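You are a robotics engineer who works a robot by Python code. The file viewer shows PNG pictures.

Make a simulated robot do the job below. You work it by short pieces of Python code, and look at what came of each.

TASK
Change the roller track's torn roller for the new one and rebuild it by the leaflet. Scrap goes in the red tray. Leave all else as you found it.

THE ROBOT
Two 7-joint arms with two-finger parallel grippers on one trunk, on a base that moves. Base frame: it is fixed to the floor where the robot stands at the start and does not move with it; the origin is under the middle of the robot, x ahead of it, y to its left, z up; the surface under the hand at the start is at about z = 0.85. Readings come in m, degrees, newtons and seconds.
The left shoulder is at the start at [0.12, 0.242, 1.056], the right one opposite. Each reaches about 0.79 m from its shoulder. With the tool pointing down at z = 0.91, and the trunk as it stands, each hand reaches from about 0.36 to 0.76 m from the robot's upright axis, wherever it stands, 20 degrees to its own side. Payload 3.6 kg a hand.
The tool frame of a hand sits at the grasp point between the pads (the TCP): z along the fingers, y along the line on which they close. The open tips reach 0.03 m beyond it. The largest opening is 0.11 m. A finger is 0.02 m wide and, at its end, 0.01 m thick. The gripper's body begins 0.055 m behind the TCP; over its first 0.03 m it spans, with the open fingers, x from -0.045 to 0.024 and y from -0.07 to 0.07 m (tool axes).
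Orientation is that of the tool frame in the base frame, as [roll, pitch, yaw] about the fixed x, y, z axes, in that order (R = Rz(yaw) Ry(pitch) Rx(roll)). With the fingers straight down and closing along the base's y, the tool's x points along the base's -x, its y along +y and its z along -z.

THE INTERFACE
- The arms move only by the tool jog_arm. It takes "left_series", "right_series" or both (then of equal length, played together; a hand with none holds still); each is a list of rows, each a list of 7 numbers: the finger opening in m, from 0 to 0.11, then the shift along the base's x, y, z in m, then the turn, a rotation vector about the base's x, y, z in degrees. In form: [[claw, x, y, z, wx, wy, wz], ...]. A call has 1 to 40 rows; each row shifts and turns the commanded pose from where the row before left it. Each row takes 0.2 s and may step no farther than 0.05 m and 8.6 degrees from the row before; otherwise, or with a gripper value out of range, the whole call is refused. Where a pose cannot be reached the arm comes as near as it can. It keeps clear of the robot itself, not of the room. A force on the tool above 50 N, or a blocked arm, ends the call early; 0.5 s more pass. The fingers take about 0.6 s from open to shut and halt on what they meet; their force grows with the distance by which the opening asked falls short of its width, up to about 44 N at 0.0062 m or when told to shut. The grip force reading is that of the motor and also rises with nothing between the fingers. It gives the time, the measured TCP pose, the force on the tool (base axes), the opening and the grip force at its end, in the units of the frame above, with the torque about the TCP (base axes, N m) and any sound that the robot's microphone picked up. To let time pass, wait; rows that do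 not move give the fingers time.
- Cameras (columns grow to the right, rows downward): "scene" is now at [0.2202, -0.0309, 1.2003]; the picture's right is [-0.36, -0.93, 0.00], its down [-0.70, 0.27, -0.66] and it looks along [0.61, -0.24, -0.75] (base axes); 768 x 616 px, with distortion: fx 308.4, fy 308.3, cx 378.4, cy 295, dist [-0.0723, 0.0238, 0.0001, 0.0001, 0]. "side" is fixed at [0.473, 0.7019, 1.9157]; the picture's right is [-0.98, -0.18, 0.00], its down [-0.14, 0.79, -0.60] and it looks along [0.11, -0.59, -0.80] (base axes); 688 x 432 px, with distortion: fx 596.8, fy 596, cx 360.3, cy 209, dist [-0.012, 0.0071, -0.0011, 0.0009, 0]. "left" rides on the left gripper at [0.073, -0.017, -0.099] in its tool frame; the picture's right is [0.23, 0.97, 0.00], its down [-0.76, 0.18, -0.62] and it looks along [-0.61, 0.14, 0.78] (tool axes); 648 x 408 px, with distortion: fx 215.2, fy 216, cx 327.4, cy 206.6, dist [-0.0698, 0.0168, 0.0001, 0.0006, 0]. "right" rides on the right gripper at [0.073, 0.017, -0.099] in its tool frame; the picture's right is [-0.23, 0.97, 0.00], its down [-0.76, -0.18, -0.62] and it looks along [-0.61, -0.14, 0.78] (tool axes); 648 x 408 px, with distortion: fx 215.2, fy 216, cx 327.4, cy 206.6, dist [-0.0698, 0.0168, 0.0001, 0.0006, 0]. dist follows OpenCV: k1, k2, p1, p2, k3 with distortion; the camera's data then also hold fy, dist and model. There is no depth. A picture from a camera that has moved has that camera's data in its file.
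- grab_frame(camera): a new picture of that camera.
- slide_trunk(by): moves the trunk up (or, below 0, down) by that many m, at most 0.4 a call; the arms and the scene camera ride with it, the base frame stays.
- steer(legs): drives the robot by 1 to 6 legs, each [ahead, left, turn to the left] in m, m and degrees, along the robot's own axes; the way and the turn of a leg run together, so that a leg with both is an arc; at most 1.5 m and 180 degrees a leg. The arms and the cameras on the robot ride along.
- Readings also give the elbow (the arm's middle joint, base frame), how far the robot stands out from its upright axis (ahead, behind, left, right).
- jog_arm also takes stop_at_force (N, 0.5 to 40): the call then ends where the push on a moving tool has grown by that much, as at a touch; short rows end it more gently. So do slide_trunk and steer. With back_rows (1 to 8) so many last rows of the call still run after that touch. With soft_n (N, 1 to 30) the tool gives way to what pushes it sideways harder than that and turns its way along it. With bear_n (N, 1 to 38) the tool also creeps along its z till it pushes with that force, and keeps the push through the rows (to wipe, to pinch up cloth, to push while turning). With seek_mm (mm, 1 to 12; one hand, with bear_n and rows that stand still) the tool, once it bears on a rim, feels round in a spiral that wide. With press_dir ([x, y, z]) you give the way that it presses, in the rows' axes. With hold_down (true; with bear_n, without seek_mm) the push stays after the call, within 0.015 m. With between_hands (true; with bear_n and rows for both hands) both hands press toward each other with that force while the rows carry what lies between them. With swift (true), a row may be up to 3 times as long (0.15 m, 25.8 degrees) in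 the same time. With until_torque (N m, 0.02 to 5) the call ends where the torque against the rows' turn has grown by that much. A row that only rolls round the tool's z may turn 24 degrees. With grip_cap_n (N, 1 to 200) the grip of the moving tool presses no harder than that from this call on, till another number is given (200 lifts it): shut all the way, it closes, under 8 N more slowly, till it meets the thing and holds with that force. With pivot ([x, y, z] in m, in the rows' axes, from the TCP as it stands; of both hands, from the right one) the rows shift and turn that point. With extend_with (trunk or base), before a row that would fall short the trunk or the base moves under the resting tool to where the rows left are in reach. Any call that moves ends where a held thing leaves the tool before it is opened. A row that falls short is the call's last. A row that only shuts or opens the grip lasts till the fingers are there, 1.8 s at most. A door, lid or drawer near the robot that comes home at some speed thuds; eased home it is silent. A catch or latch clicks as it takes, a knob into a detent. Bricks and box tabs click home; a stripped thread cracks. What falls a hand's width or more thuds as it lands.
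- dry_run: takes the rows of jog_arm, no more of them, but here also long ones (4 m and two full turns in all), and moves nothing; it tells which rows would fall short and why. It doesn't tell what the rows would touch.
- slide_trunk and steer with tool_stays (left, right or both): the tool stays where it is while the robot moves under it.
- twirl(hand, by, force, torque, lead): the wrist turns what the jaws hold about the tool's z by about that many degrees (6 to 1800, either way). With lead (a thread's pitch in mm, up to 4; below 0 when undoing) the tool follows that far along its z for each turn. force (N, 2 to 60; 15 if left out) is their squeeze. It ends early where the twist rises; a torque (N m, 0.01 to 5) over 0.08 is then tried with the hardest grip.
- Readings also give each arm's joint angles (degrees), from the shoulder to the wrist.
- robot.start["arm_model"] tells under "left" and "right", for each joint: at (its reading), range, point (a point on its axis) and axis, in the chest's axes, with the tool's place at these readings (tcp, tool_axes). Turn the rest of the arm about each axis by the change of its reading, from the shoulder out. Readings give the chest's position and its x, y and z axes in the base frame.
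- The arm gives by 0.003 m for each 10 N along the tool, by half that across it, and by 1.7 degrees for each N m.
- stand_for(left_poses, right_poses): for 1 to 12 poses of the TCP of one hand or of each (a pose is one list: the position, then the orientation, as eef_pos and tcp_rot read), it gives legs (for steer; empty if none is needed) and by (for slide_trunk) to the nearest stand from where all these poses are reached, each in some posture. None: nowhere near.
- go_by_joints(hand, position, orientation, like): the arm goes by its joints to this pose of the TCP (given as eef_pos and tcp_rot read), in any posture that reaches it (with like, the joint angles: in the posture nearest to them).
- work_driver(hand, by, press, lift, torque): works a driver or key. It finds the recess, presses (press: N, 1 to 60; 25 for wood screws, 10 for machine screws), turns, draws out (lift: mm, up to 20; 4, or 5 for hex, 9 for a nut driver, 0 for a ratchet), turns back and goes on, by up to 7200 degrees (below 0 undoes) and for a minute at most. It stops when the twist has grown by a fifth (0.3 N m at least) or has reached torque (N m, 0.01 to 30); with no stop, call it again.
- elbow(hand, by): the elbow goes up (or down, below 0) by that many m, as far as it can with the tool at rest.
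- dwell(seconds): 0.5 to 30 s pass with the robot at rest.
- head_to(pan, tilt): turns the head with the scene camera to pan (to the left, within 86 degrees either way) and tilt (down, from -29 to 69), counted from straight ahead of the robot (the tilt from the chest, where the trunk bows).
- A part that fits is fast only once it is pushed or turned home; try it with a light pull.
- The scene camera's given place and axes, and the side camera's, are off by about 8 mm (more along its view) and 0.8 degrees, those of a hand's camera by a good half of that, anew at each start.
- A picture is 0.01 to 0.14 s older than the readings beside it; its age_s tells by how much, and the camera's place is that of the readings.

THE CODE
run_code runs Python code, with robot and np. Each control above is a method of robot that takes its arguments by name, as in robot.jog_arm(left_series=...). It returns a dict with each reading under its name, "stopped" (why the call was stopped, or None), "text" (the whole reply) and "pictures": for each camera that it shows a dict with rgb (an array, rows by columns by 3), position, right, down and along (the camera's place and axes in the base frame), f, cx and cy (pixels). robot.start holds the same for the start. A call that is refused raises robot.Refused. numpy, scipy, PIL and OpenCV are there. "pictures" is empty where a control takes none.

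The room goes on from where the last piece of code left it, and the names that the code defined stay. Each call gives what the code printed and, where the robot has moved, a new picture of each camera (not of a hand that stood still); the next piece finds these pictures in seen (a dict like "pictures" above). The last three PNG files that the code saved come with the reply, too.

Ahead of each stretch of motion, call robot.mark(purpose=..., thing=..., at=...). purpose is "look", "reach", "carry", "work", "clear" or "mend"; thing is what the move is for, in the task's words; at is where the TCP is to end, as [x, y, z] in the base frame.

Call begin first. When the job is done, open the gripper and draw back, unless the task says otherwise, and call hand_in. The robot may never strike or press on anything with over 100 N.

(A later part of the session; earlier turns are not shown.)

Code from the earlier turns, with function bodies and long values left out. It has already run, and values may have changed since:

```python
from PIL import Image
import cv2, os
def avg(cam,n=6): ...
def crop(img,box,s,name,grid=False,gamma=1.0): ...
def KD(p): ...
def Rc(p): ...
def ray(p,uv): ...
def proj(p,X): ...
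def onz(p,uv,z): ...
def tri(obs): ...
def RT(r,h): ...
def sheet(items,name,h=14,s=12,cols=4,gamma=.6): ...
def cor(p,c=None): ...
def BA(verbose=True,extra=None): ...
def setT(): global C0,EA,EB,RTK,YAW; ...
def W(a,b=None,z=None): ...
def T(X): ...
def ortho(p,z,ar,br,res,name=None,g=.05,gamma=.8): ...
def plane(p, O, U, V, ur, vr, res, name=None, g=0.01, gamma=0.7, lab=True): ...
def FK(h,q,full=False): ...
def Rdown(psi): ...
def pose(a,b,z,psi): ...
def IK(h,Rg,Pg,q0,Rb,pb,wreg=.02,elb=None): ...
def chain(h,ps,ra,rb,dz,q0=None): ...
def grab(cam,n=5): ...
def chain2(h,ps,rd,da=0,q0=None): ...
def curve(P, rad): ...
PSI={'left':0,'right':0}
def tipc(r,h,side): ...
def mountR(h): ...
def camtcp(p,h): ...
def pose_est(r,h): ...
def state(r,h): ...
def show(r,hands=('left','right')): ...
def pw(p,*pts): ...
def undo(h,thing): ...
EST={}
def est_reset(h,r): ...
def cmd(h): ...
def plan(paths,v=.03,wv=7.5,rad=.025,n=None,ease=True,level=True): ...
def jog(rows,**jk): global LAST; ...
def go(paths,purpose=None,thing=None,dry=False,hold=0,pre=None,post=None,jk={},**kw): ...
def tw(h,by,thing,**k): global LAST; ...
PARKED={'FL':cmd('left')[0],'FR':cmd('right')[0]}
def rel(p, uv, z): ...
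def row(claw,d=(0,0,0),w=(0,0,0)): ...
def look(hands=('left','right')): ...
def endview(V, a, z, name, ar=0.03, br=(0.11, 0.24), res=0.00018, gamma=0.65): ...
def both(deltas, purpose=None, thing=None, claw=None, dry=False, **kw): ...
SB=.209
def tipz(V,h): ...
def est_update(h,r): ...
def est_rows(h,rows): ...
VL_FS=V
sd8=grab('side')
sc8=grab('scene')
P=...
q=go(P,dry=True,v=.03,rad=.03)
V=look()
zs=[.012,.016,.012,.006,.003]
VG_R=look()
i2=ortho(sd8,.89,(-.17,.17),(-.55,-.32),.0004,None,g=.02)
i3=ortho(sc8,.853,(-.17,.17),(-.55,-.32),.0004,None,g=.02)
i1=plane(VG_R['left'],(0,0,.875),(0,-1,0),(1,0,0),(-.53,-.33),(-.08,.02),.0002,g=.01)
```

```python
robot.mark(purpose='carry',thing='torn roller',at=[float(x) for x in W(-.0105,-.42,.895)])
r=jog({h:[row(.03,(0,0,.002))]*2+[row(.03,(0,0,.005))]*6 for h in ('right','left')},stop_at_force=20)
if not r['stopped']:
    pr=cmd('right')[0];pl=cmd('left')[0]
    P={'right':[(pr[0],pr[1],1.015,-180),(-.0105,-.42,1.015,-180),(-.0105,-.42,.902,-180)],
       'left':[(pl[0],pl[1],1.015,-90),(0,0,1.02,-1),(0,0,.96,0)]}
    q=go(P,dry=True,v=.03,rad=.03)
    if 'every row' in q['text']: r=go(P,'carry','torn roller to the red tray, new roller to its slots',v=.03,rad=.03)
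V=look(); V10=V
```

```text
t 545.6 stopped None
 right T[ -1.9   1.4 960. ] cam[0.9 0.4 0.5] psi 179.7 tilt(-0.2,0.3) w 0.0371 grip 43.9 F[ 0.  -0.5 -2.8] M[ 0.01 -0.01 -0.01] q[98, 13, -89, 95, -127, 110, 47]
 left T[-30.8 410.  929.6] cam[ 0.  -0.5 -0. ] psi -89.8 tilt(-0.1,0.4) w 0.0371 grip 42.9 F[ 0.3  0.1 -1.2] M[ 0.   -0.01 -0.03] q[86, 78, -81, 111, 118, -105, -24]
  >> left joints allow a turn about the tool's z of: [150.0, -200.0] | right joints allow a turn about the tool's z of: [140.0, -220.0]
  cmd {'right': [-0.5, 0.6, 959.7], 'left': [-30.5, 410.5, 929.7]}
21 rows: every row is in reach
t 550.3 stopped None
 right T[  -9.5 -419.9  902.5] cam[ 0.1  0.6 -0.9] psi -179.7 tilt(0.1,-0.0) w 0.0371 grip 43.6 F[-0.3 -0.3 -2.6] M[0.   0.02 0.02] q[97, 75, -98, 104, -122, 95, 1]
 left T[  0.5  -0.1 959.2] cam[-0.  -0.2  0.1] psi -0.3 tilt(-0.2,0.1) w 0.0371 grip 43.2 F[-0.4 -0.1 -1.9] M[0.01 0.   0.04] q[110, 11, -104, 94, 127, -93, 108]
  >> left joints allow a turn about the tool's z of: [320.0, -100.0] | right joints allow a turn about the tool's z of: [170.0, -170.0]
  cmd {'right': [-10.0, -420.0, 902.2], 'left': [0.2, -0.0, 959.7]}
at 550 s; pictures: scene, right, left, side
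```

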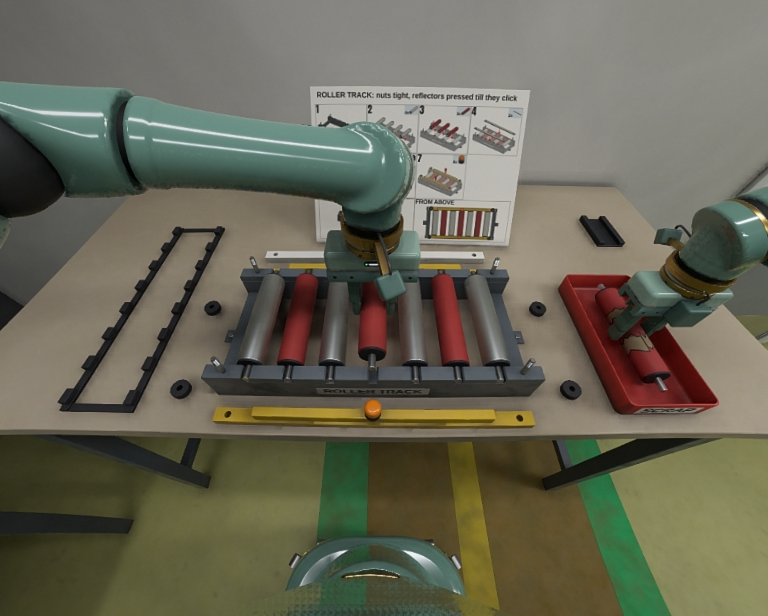

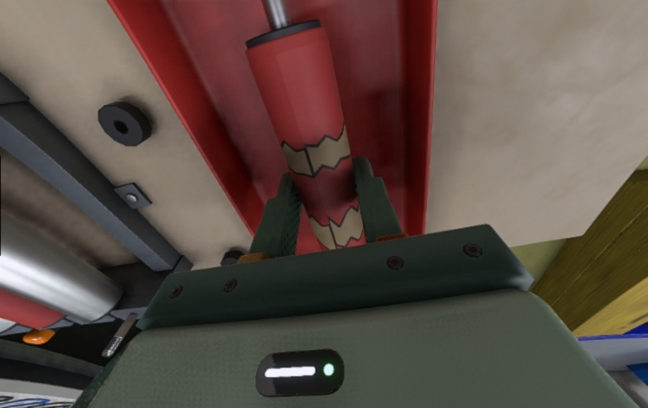

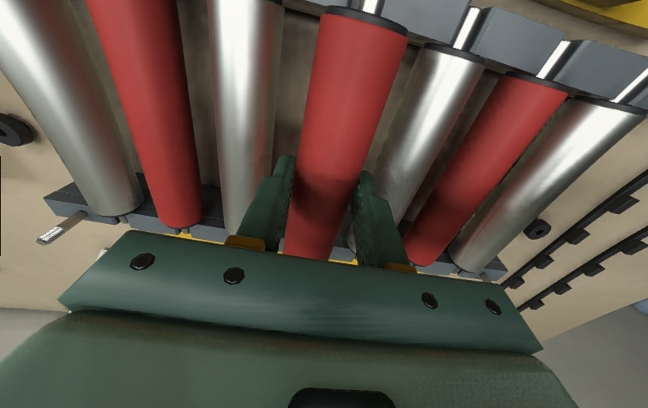

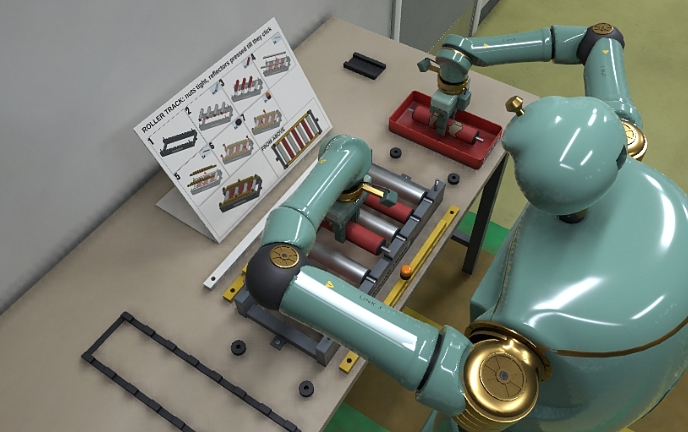

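```python
p=cmd('right')[0]
r=go({'right':[(p[0],p[1],.886)]},'carry','torn roller',v=.002,ease=False,level=False,jk=dict(stop_at_force=4))
zl=T(camtcp(V10['left'],'left')[1])[2]; print(zl)
i1=plane(V10['left'],(0,0,.905),(0,-1,0),(1,0,0),(-.085,.085),(-.11,.06),.00022,g=.01)
i2=plane(V10['left'],(0,0,zl-.0207),(0,-1,0),(1,0,0),(-.085,.085),(-.11,.06),.00022,g=.01)
Image.fromarray(np.hstack([i1,i2])).save('a.png')
sc10=grab('scene');sd10=grab('side')
i1=plane(sc10,(-.102,0,0),(0,-1,0),(0,0,1),(-.07,.07),(.89,.97),.00015,g=.01)
Image.fromarray(i1).save('b.png')
```

```text
t 552.4 stopped stopped in row 8 (right hand): the force on the tool changed by as much as was asked; the commanded pose now lies on the row's line, as far along as the tool got
 right T[  -9.1 -419.   893.4] cam[ 0.5  0.4 -0.3] psi -179.7 tilt(-0.0,-0.0) w 0.0371 grip 43.7 F[ 0.2 -0.  -0.3] M[ 0.03  0.03 -0.04] q[95, 74, -98, 104, -122, 94, 2]
  >> right joints allow a turn about the tool's z of: [170.0, -170.0] | stopped in row 8 (right hand): the force on the tool changed by as much as was asked; the commanded pose now lies on the row's line, as far along as the tool got
  cmd {'right': [-10.0, -420.0, 893.4]}
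0.9592888002963781
at 552 s; pictures: scene, right, side, a.png, b.png
```

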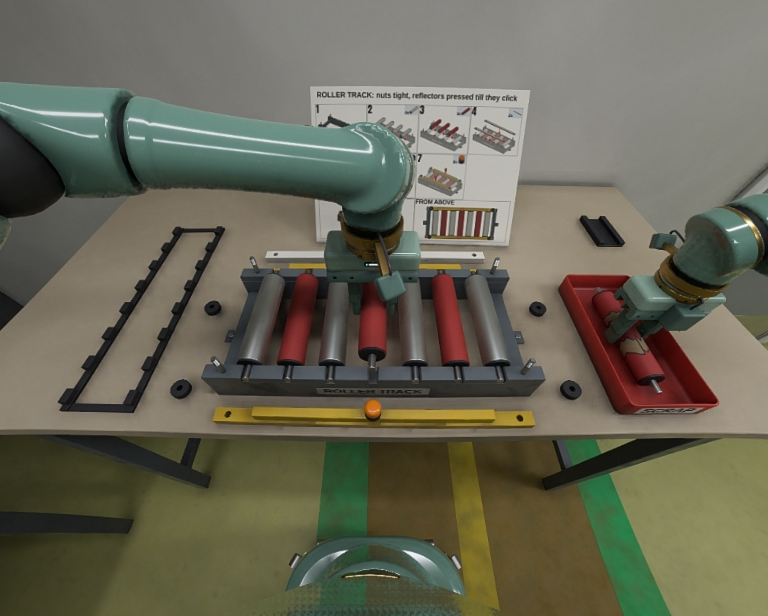

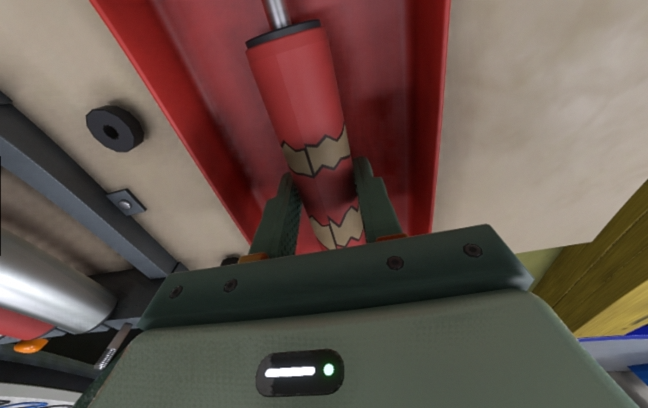

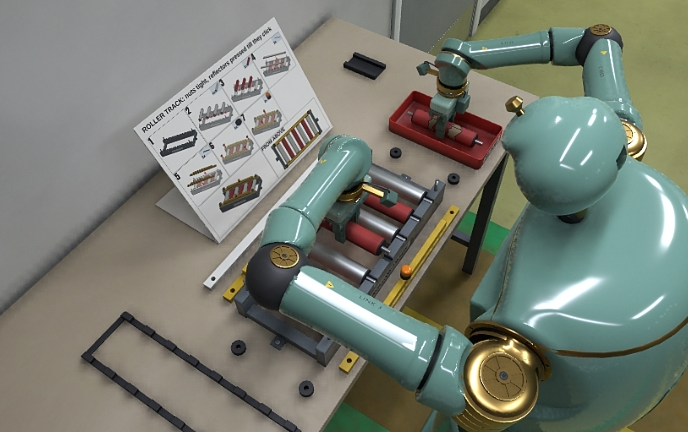

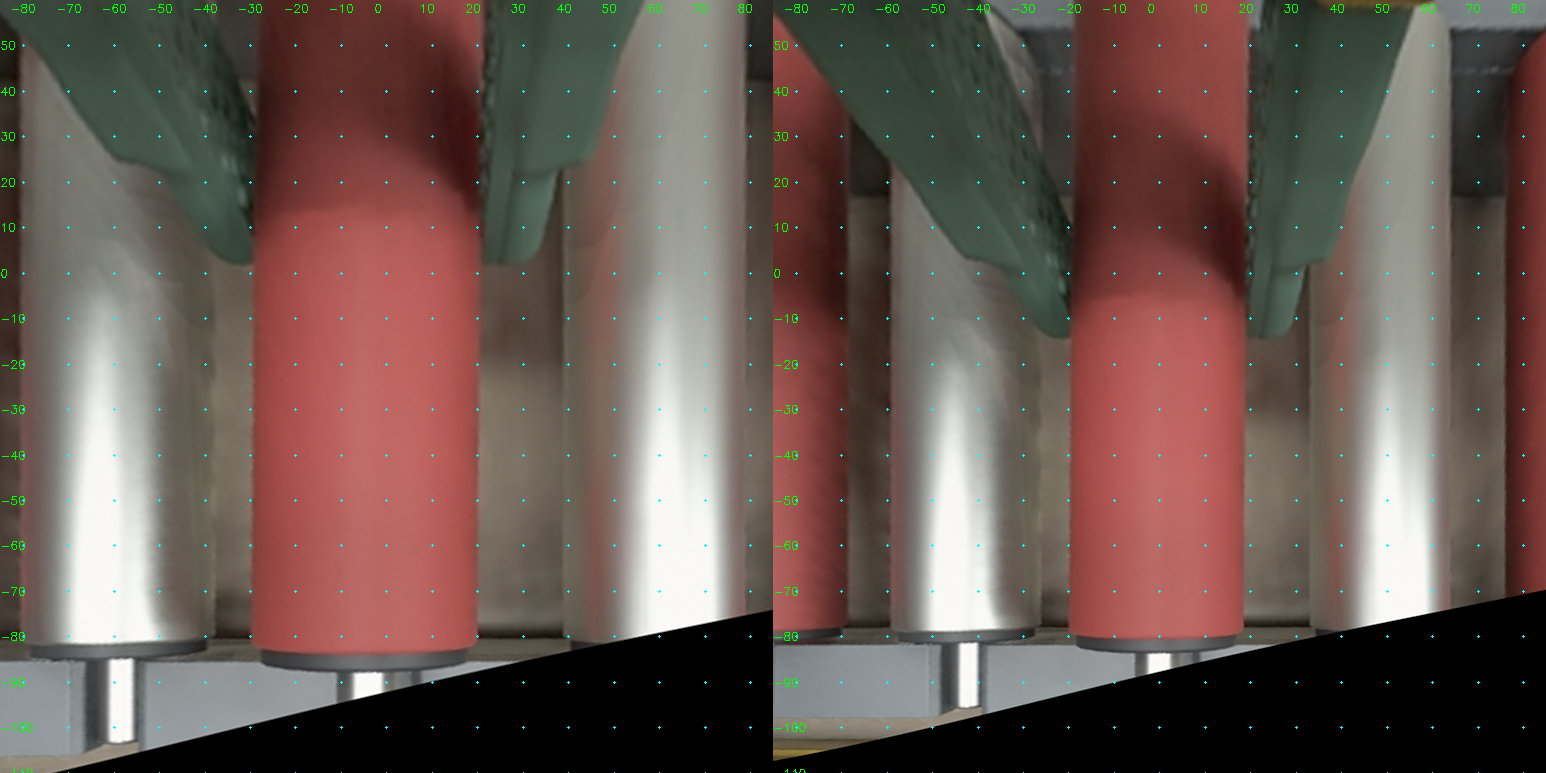

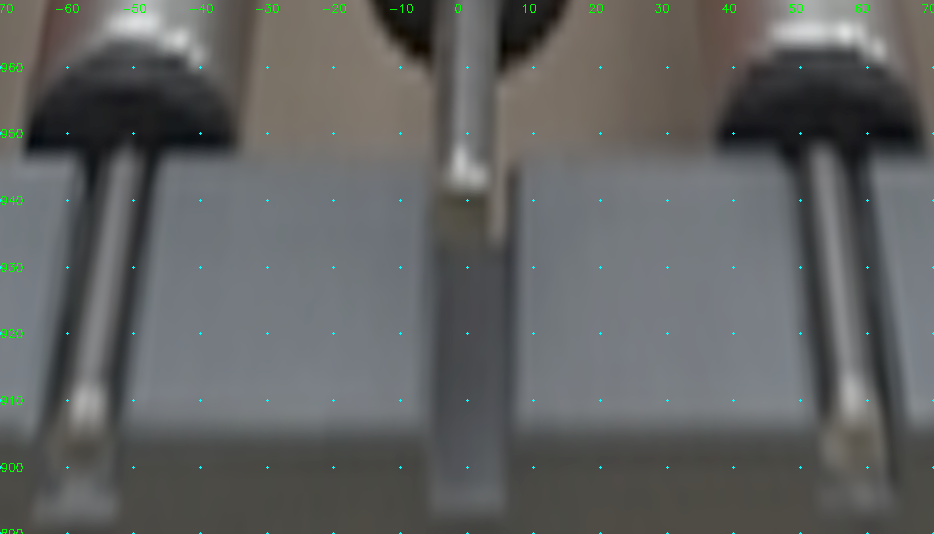

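```python
robot.mark(purpose='carry',thing='new roller',at=[float(x) for x in W(0,0,.9255)])
L=[row(.03,(-.0013,-.0004,-.003),(0,0,.35))]+[row(.03,(0,0,-.004))]*6+[row(.03,(0,0,-.002))]*6
Rr=[row(.05),row(.05)]+[row(.05,(0,0,.004))]*11
p0={h:EST[h]['p'].copy() for h in EST}
r=jog({'left':L,'right':Rr},stop_at_force=5)
V=look(('left',)); V11=V
zl=T(camtcp(V['left'],'left')[1])[2]; print(zl)
i1=plane(V['left'],(0,0,.905),(0,-1,0),(1,0,0),(-.085,.085),(-.11,.06),.00022,g=.01)
Image.fromarray(i1).save('a.png')
sc11=grab('scene');sd11=grab('side')
i1=plane(sc11,(-.102,0,0),(0,-1,0),(0,0,1),(-.07,.07),(.89,.97),.00015,g=.01)
Image.fromarray(i1).save('b.png')
crop(sd11,(270,170,420,300),7,'c.png');
```

```text
t 555.4 stopped stopped in row 13 (left hand): the force on the tool changed by as much as was asked; the commanded pose now lies on the row's line, as far along as the tool got
 left T[ -0.8  -0.2 925.7] cam[ 0.1 -0.   0.4] psi 0.2 tilt(-0.4,0.1) w 0.0371 grip 43.7 F[ 0.5  0.9 -1.1] M[-0.02  0.1  -0.03] q[107, 11, -106, 94, 123, -90, 108]
 right T[ -10.4 -420.6  927.3] cam[-0.4 -0.3 -0.3] psi -179.7 tilt(-0.1,-0.1) w 0.0500 grip 0.1 F[0.2 0.3 1. ] M[-0.   -0.02 -0.01] q[99, 75, -96, 105, -123, 100, -2]
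  >> left joints allow a turn about the tool's z of: [310.0, -100.0] | right joints allow a turn about the tool's z of: [180.0, -170.0] | stopped in row 13 (left hand): the force on the tool changed by as much as was asked; the commanded pose now lies on the row's line, as far along as the tool got
  cmd {'left': [-1.1, -0.4, 925.7], 'right': [-10.0, -420.0, 927.3]}
0.9261556108160279
at 555 s; pictures: scene, right, left, side, a.png, b.png, c.png
```

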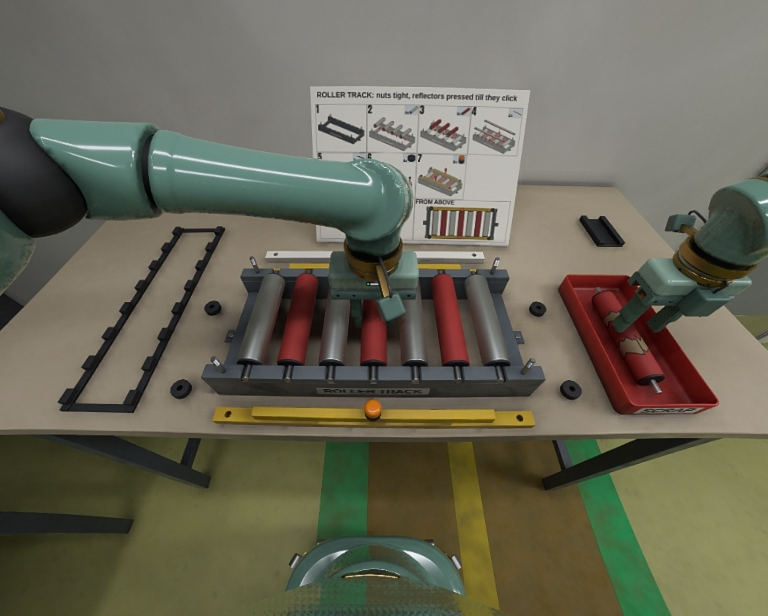

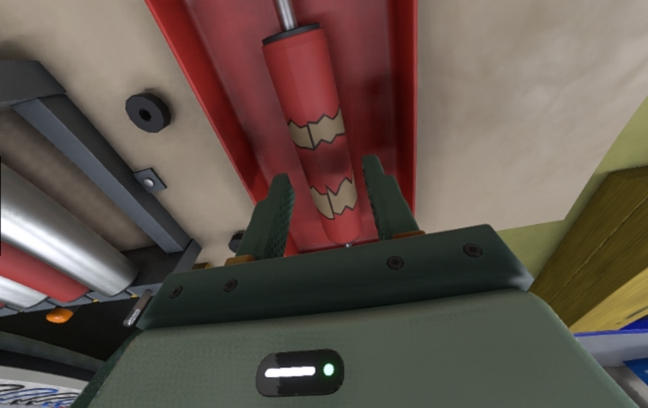

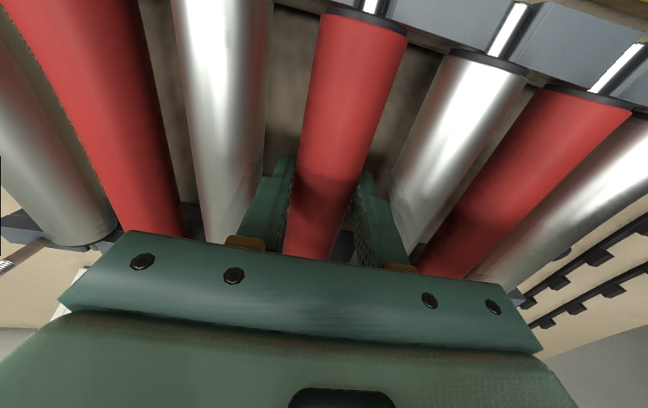

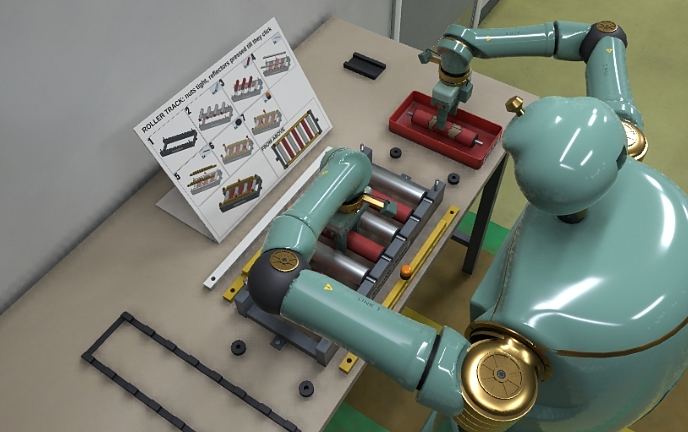

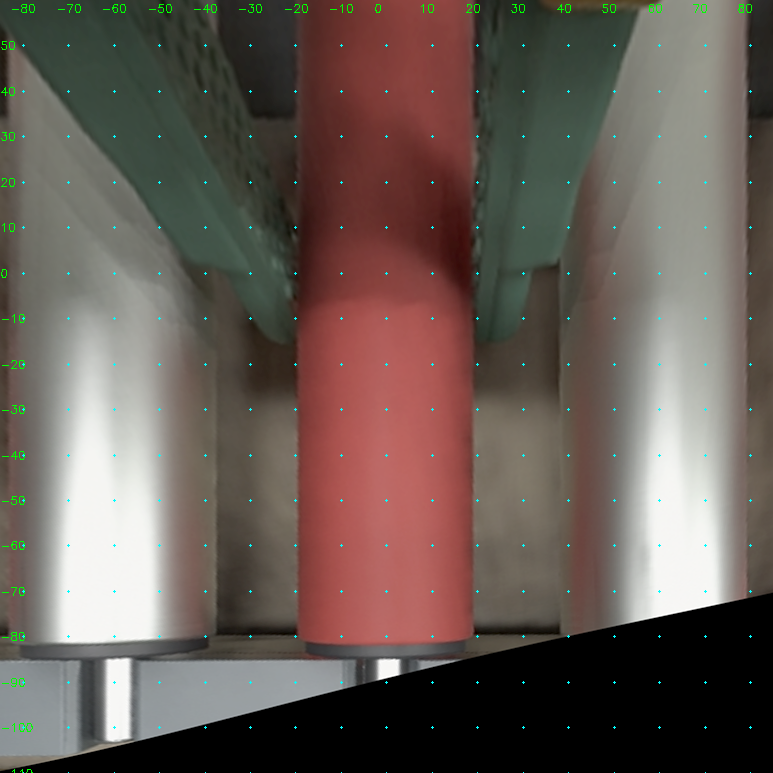

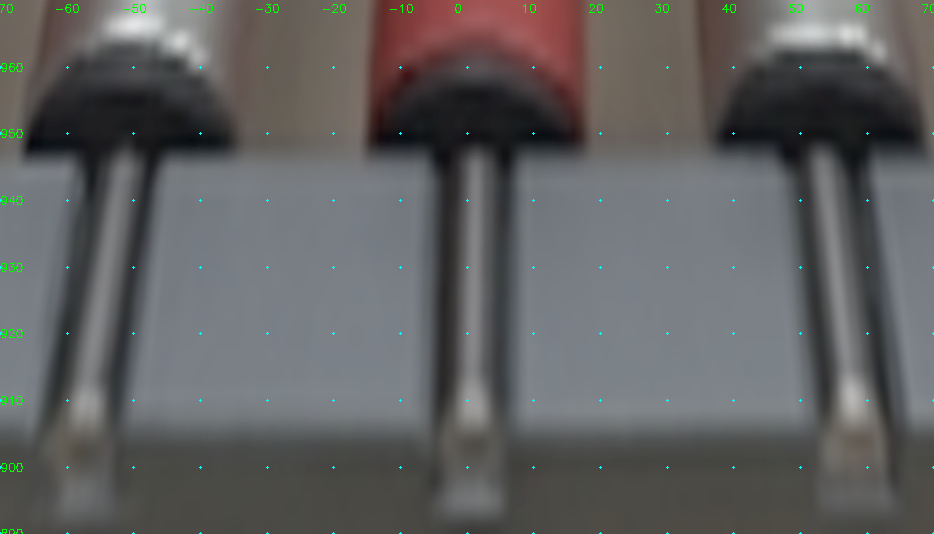

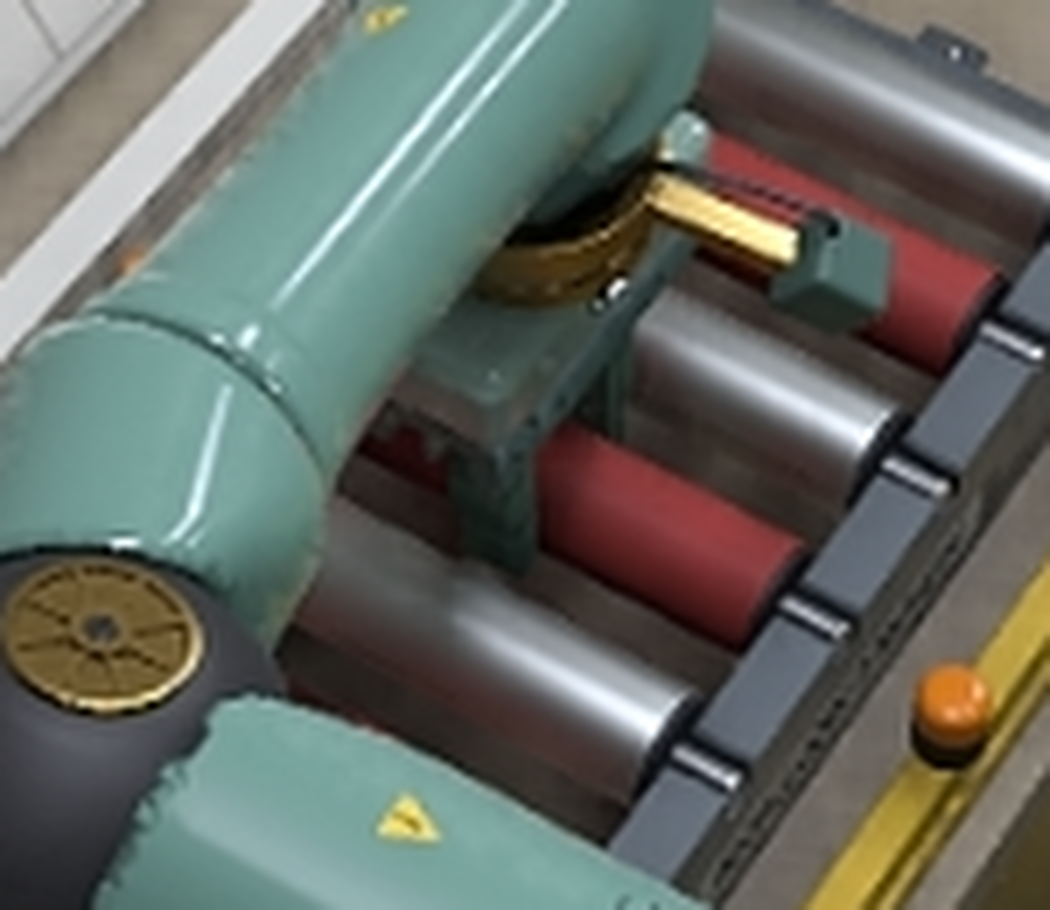

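```python
robot.mark(purpose='clear',thing='new roller',at=[float(x) for x in W(0,0,.975)])
r=jog({'left':[row(.046),row(.046),row(.046,(0,0,.006)),row(.046,(0,0,.018)),row(.046,(0,0,.025))],
       'right':[row(.05,(0,0,.004)),row(.05,(0,0,.008)),row(.05,(0,0,.01)),row(.05,(0,0,.012)),row(.05,(0,0,.015))]})
pl=PARKED['stripF']['left'];pr=PARKED['stripF']['right']; print(pl,pr)
P={'left':[(0.005,.005,1.015,-3,.046),(pl[0],pl[1],1.01,-89,.036),(pl[0],pl[1],.901,-90,.036)],
   'right':[(-.005,-.415,1.01,-183,.046),(pr[0],pr[1],1.01,-269,.036),(pr[0],pr[1],.901,-270,.036)]}
q=go(P,dry=True,v=.03,rad=.025)
if 'every row' in q['text']: r=go(P,'reach','far strip',v=.03,rad=.025)
V=look()
Image.fromarray(np.vstack([endview(V,.19,.865,None,br=(.15,.25),res=.00014),endview(V,.19,tipz(V,'left'),None,br=(.15,.25),res=.00014)])).save('a.png'); print(tipz(V,'left'),tipz(V,'right'))
sc12=grab('scene');sd12=grab('side')
ortho(sc12,.905,(-.13,.13),(-.13,.13),.00025,'b.png',g=.01);
```

```text
t 556.8 stopped None
 left T[ -0.8  -1.4 974.6] cam[-0.3 -0.1 -0.6] psi 0.1 tilt(-0.5,0.1) w 0.0460 grip 0.0 F[0.4 0.4 0.4] M[-0.01  0.03 -0.03] q[112, 11, -104, 94, 130, -94, 109]
 right T[ -12.3 -418.8  978.7] cam[0.4 0.1 0.1] psi -179.7 tilt(-0.1,-0.1) w 0.0500 grip 0.1 F[ 0.6 -0.5 -0.3] M[0.05 0.01 0.01] q[105, 76, -94, 106, -124, 111, -6]
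  >> left joints allow a turn about the tool's z of: [320.0, -100.0] | right joints allow a turn about the tool's z of: [180.0, -170.0]
  cmd {'left': [-1.0, -0.8, 974.7], 'right': [-11.1, -419.4, 977.2]}
[0.191  0.2087 0.8885] [ 0.1897 -0.2088  0.8881]
18 rows: every row is in reach
t 560.8 stopped None
 left T[189.6 208.9 900. ] cam[-0.5  0.2  0.1] psi -90.0 tilt(-0.1,-0.0) w 0.0358 grip 0.1 F[ 0.2  0.6 -0.2] M[ 0.01 -0.02  0.02] q[88, 18, -76, 46, 110, -108, -29]
 right T[ 191.3 -207.3  900.6] cam[ 0.4  0.3 -0.3] psi 90.0 tilt(-0.3,0.1) w 0.0354 grip 0.1 F[ 0.3  0.  -0.7] M[ 0.02 -0.01  0.  ] q[90, 18, -80, 45, -135, 107, 83]
  >> left joints allow a turn about the tool's z of: [140.0, -210.0] | right joints allow a turn about the tool's z of: [100.0, -260.0]
  cmd {'left': [190.4, 208.8, 900.6], 'right': [190.4, -208.1, 900.8]}
0.8700992267093293 0.8702766231928594
at 561 s; pictures: scene, right, left, side, a.png, b.png
```

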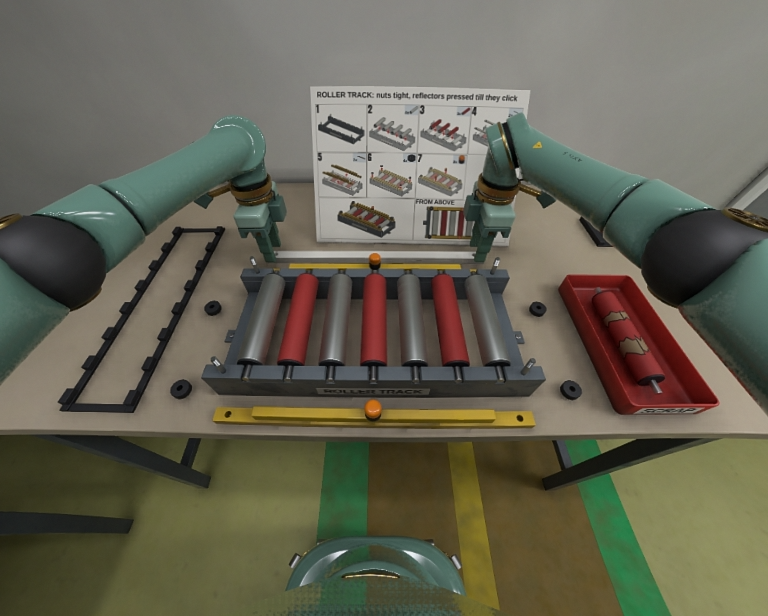

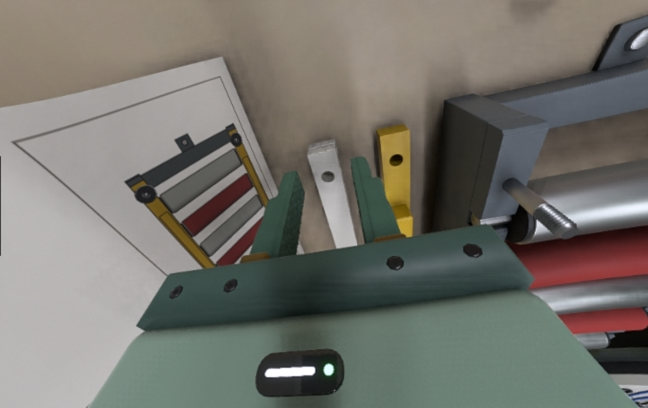

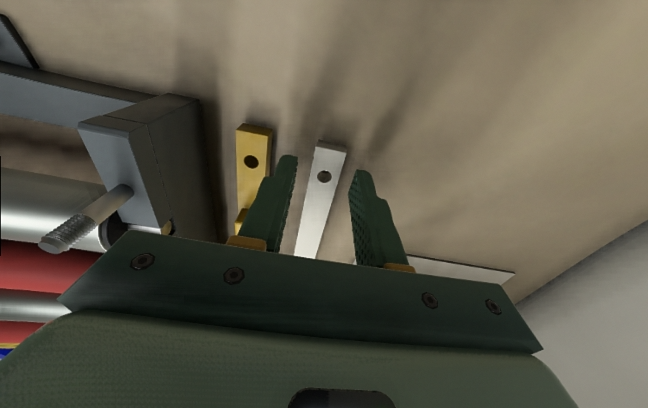

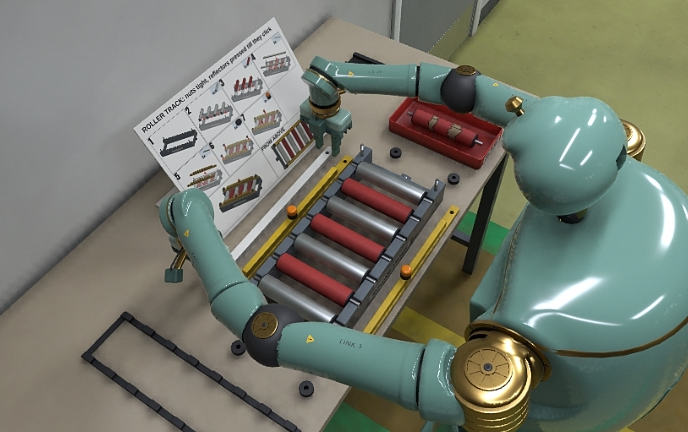

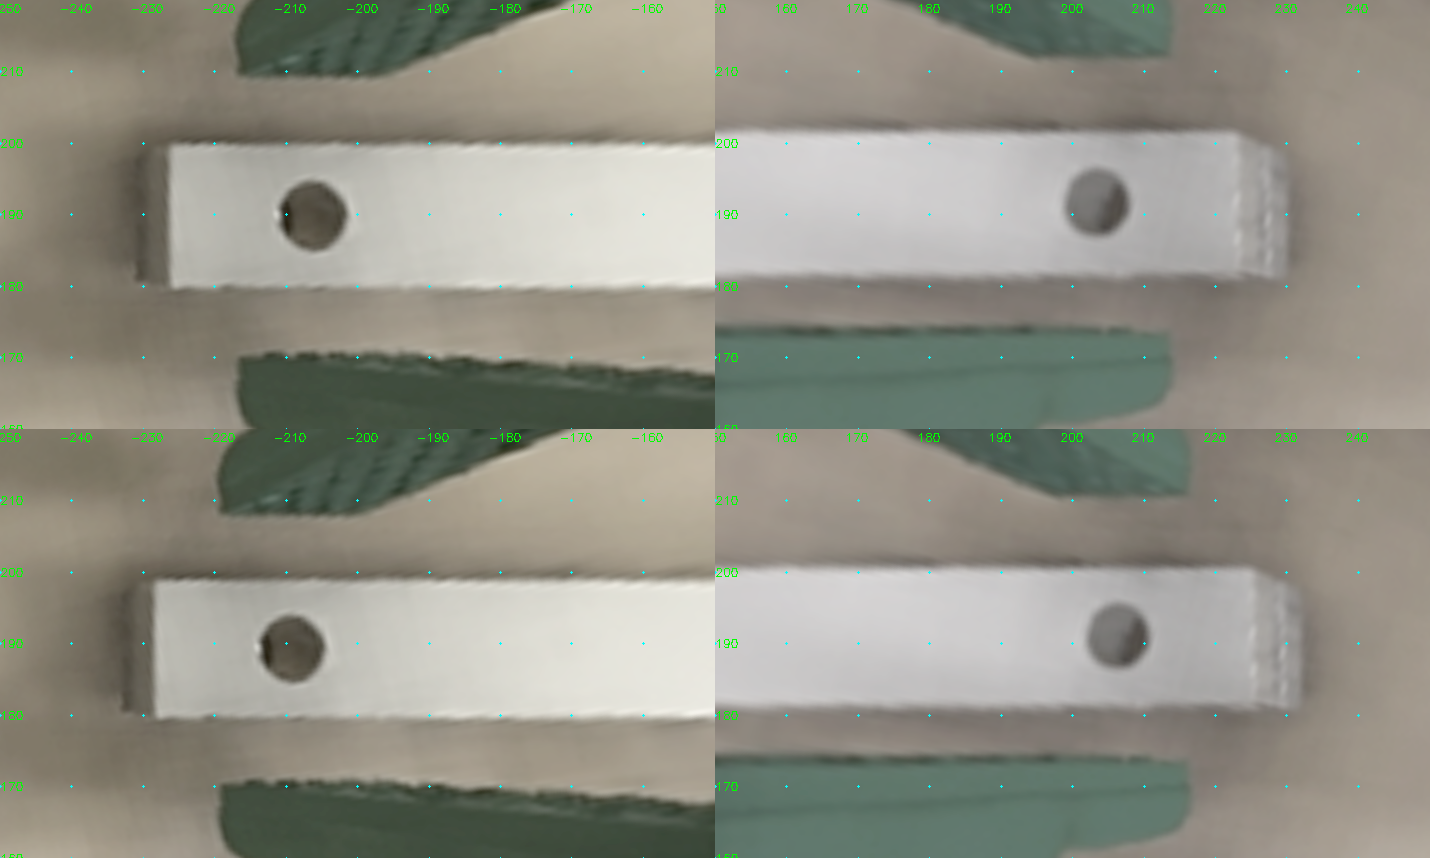

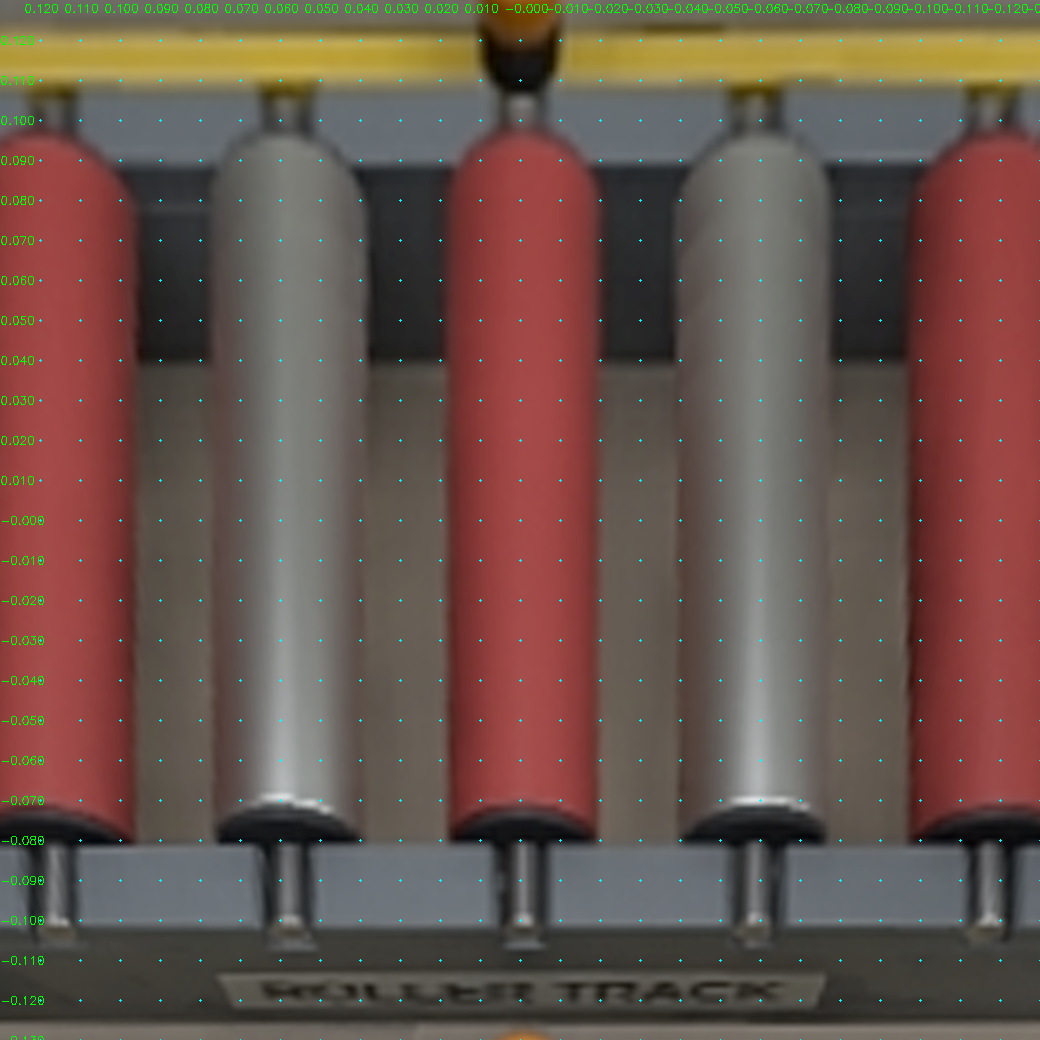

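```python
robot.mark(purpose='reach',thing='far strip',at=[float(x) for x in W(.19,SB,.8897)])
r=jog({'left':[row(.031,(.0004,.0003,-.0075)),row(.028,(0,0,-.0032)),row(.028),row(.012),row(.012),row(.012)],
       'right':[row(.031,(-.0005,-.0003,-.0075)),row(.028,(0,0,-.0035)),row(.028),row(.012),row(.012),row(.012)]})
VG=look()
def holepx(p,guess,rad=12,dark=True):
    g=cv2.cvtColor(p['rgb'],cv2.COLOR_RGB2GRAY).astype(float); u,v=int(guess[0]),int(guess[1])
    sub=g[v-rad:v+rad+1,u-rad:u+rad+1]; return sub
sheet([(VG['left'],(323,175)),(VL_FS['left'],(323,175)),(VG['right'],(327,175)),(VL_FS['right'],(327,175))],'a.png',h=36,s=8,cols=2,gamma=.7)
```

```text
t 562.7 stopped None
 left T[191.5 209.2 889.6] cam[ 0.  -0.4  0.3] psi -90.1 tilt(-0.2,-0.1) w 0.0196 grip 43.7 F[ 0.  -0.3  0.8] M[0.04 0.05 0.01] q[87, 18, -76, 45, 109, -107, -30]
 right T[ 190.6 -208.7  890.8] cam[0.8 0.3 0. ] psi 89.9 tilt(0.1,0.1) w 0.0194 grip 35.3 F[-0.7  0.4  0.8] M[-0.01 -0.01 -0.04] q[89, 18, -80, 46, -135, 105, 84]
  >> left joints allow a turn about the tool's z of: [140.0, -210.0] | right joints allow a turn about the tool's z of: [100.0, -260.0]
  cmd {'left': [191.0, 209.2, 889.8], 'right': [190.1, -208.5, 890.2]}
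at 563 s; pictures: scene, right, left, side, a.png
```

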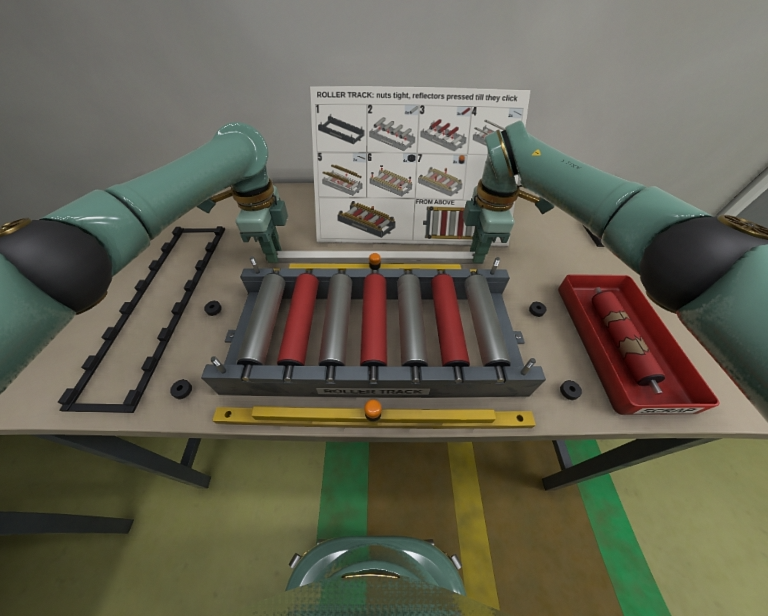

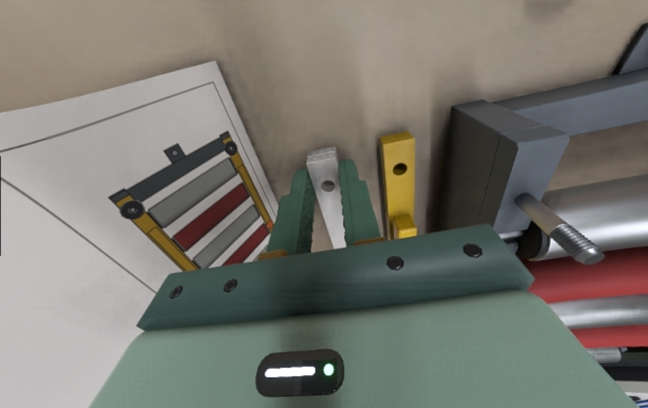

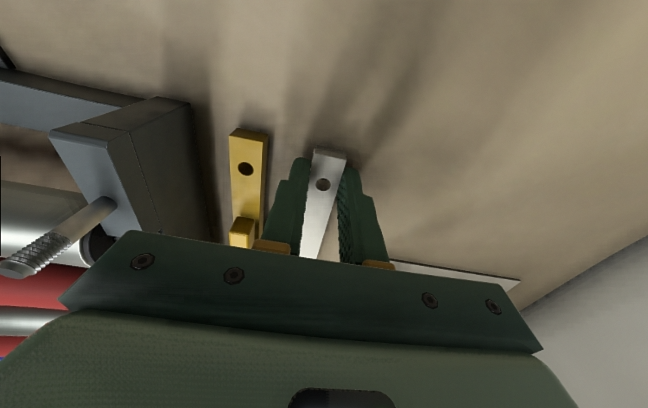

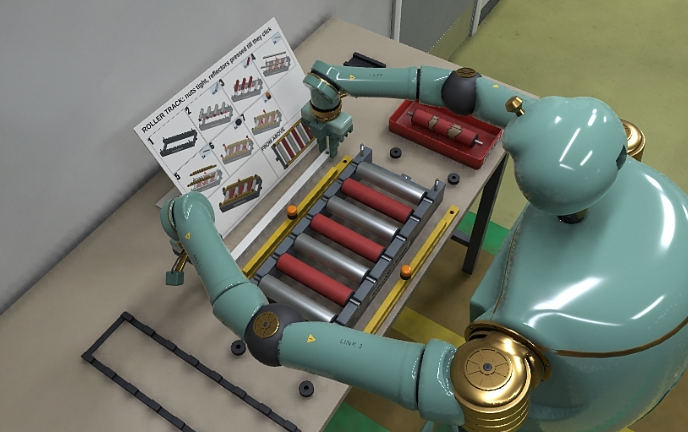

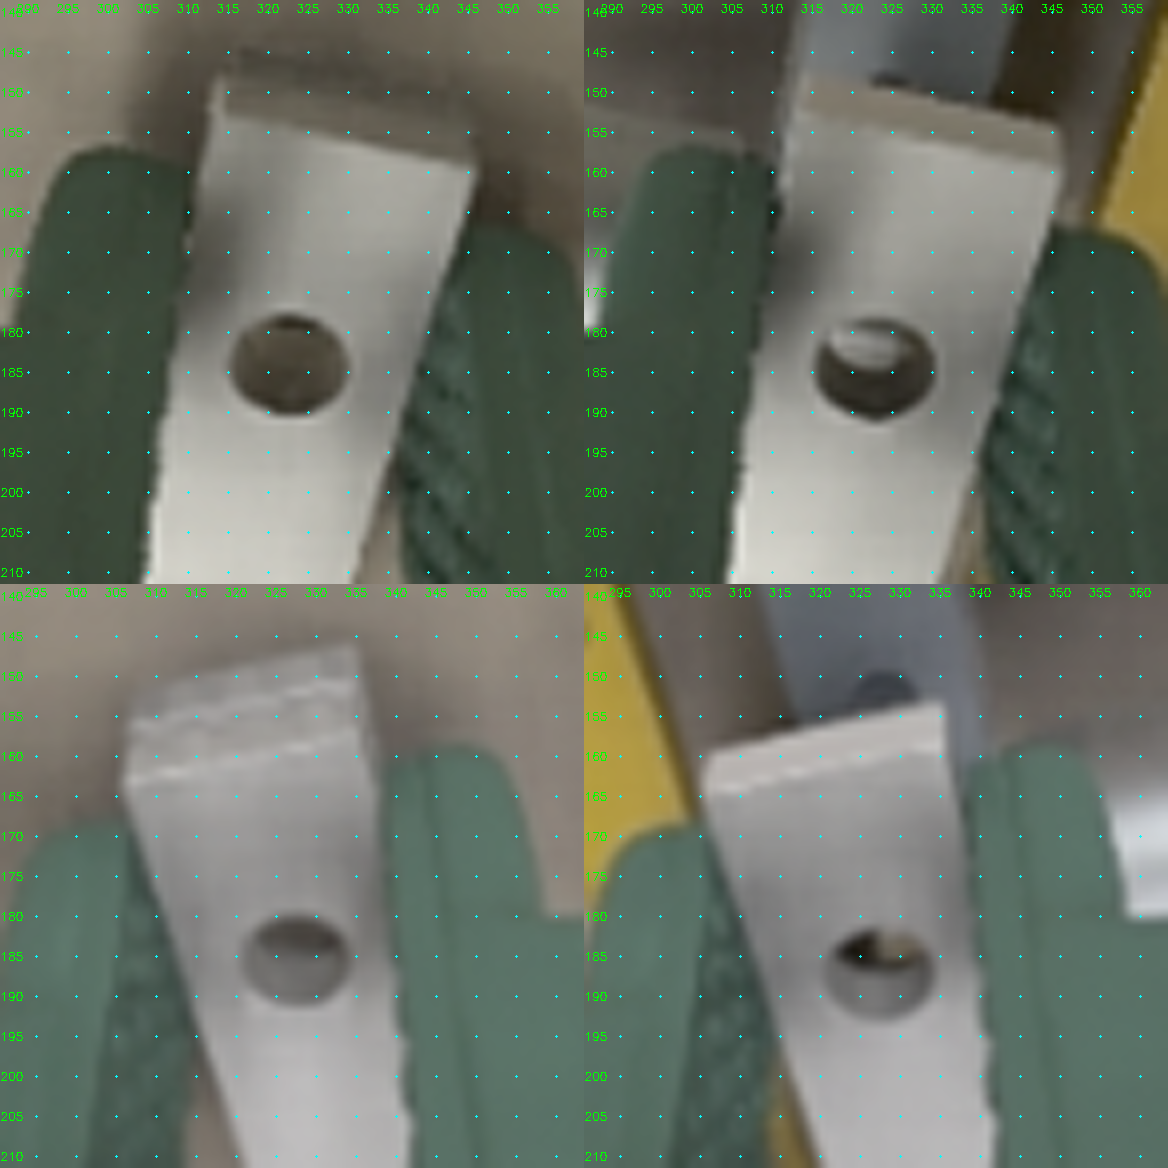

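```python
P={}
for h,at in (('left',.0942),('right',.0936)):
    p,psi,R=cmd(h); psi+=360*round((PSI[h]-psi)/360)
    P[h]=[(p[0],p[1],.995,psi),(at,p[1],1.0,psi),(at,p[1],.985+(p[2]-.8895),psi)]
robot.mark(purpose='carry',thing='far strip',at=[float(x) for x in W(.094,SB,.9425)])
r=jog({h:[row(.012,(0,0,.002)),row(.012,(0,0,.004))] for h in ('left','right')},stop_at_force=10) if False else None
r=go(P,v=.022,rad=.025,level=False,hold=2)
def alignview(V,a,name,off={'left':.0245,'right':.0255}):
    ims=[]
    for h,s in (('left',1),('right',-1)):
        z=T(camtcp(V[h],h)[1])[2]
        ur=(-.245,-.19) if s>0 else (.19,.245)
        ims.append(np.vstack([plane(V[h],(0,0,zz),(0,-1,0),(1,0,0),ur,(a-.02,a+.02),.00008,g=.005,gamma=.6) for zz in (z-off[h],.91)]))
    Image.fromarray(np.hstack(ims)).save(name)
V=look(); alignview(V,.094,'a.png')
```

```text
t 565.4 stopped None
 left T[ 94.3 210.  986.5] cam[-0.4  0.2 -0.1] psi -89.8 tilt(-0.2,0.1) w 0.0196 grip 43.7 F[ 1.1 -0.5 -0.8] M[0.13 0.01 0.19] q[95, 37, -80, 87, 127, -120, 0]
 right T[  94.6 -208.5  985.8] cam[ 0.5 -0.1 -0.5] psi 90.0 tilt(0.2,-0.2) w 0.0194 grip 35.5 F[-0.2 -0.1 -1. ] M[-0.12 -0.02  0.02] q[96, 37, -80, 87, -135, 120, 99]
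  >> left joints allow a turn about the tool's z of: [200.0, -200.0] | right joints allow a turn about the tool's z of: [90.0, -280.0]
  cmd {'left': [94.3, 209.5, 985.8], 'right': [94.0, -208.5, 985.7]}
at 565 s; pictures: scene, right, left, side, a.png
```

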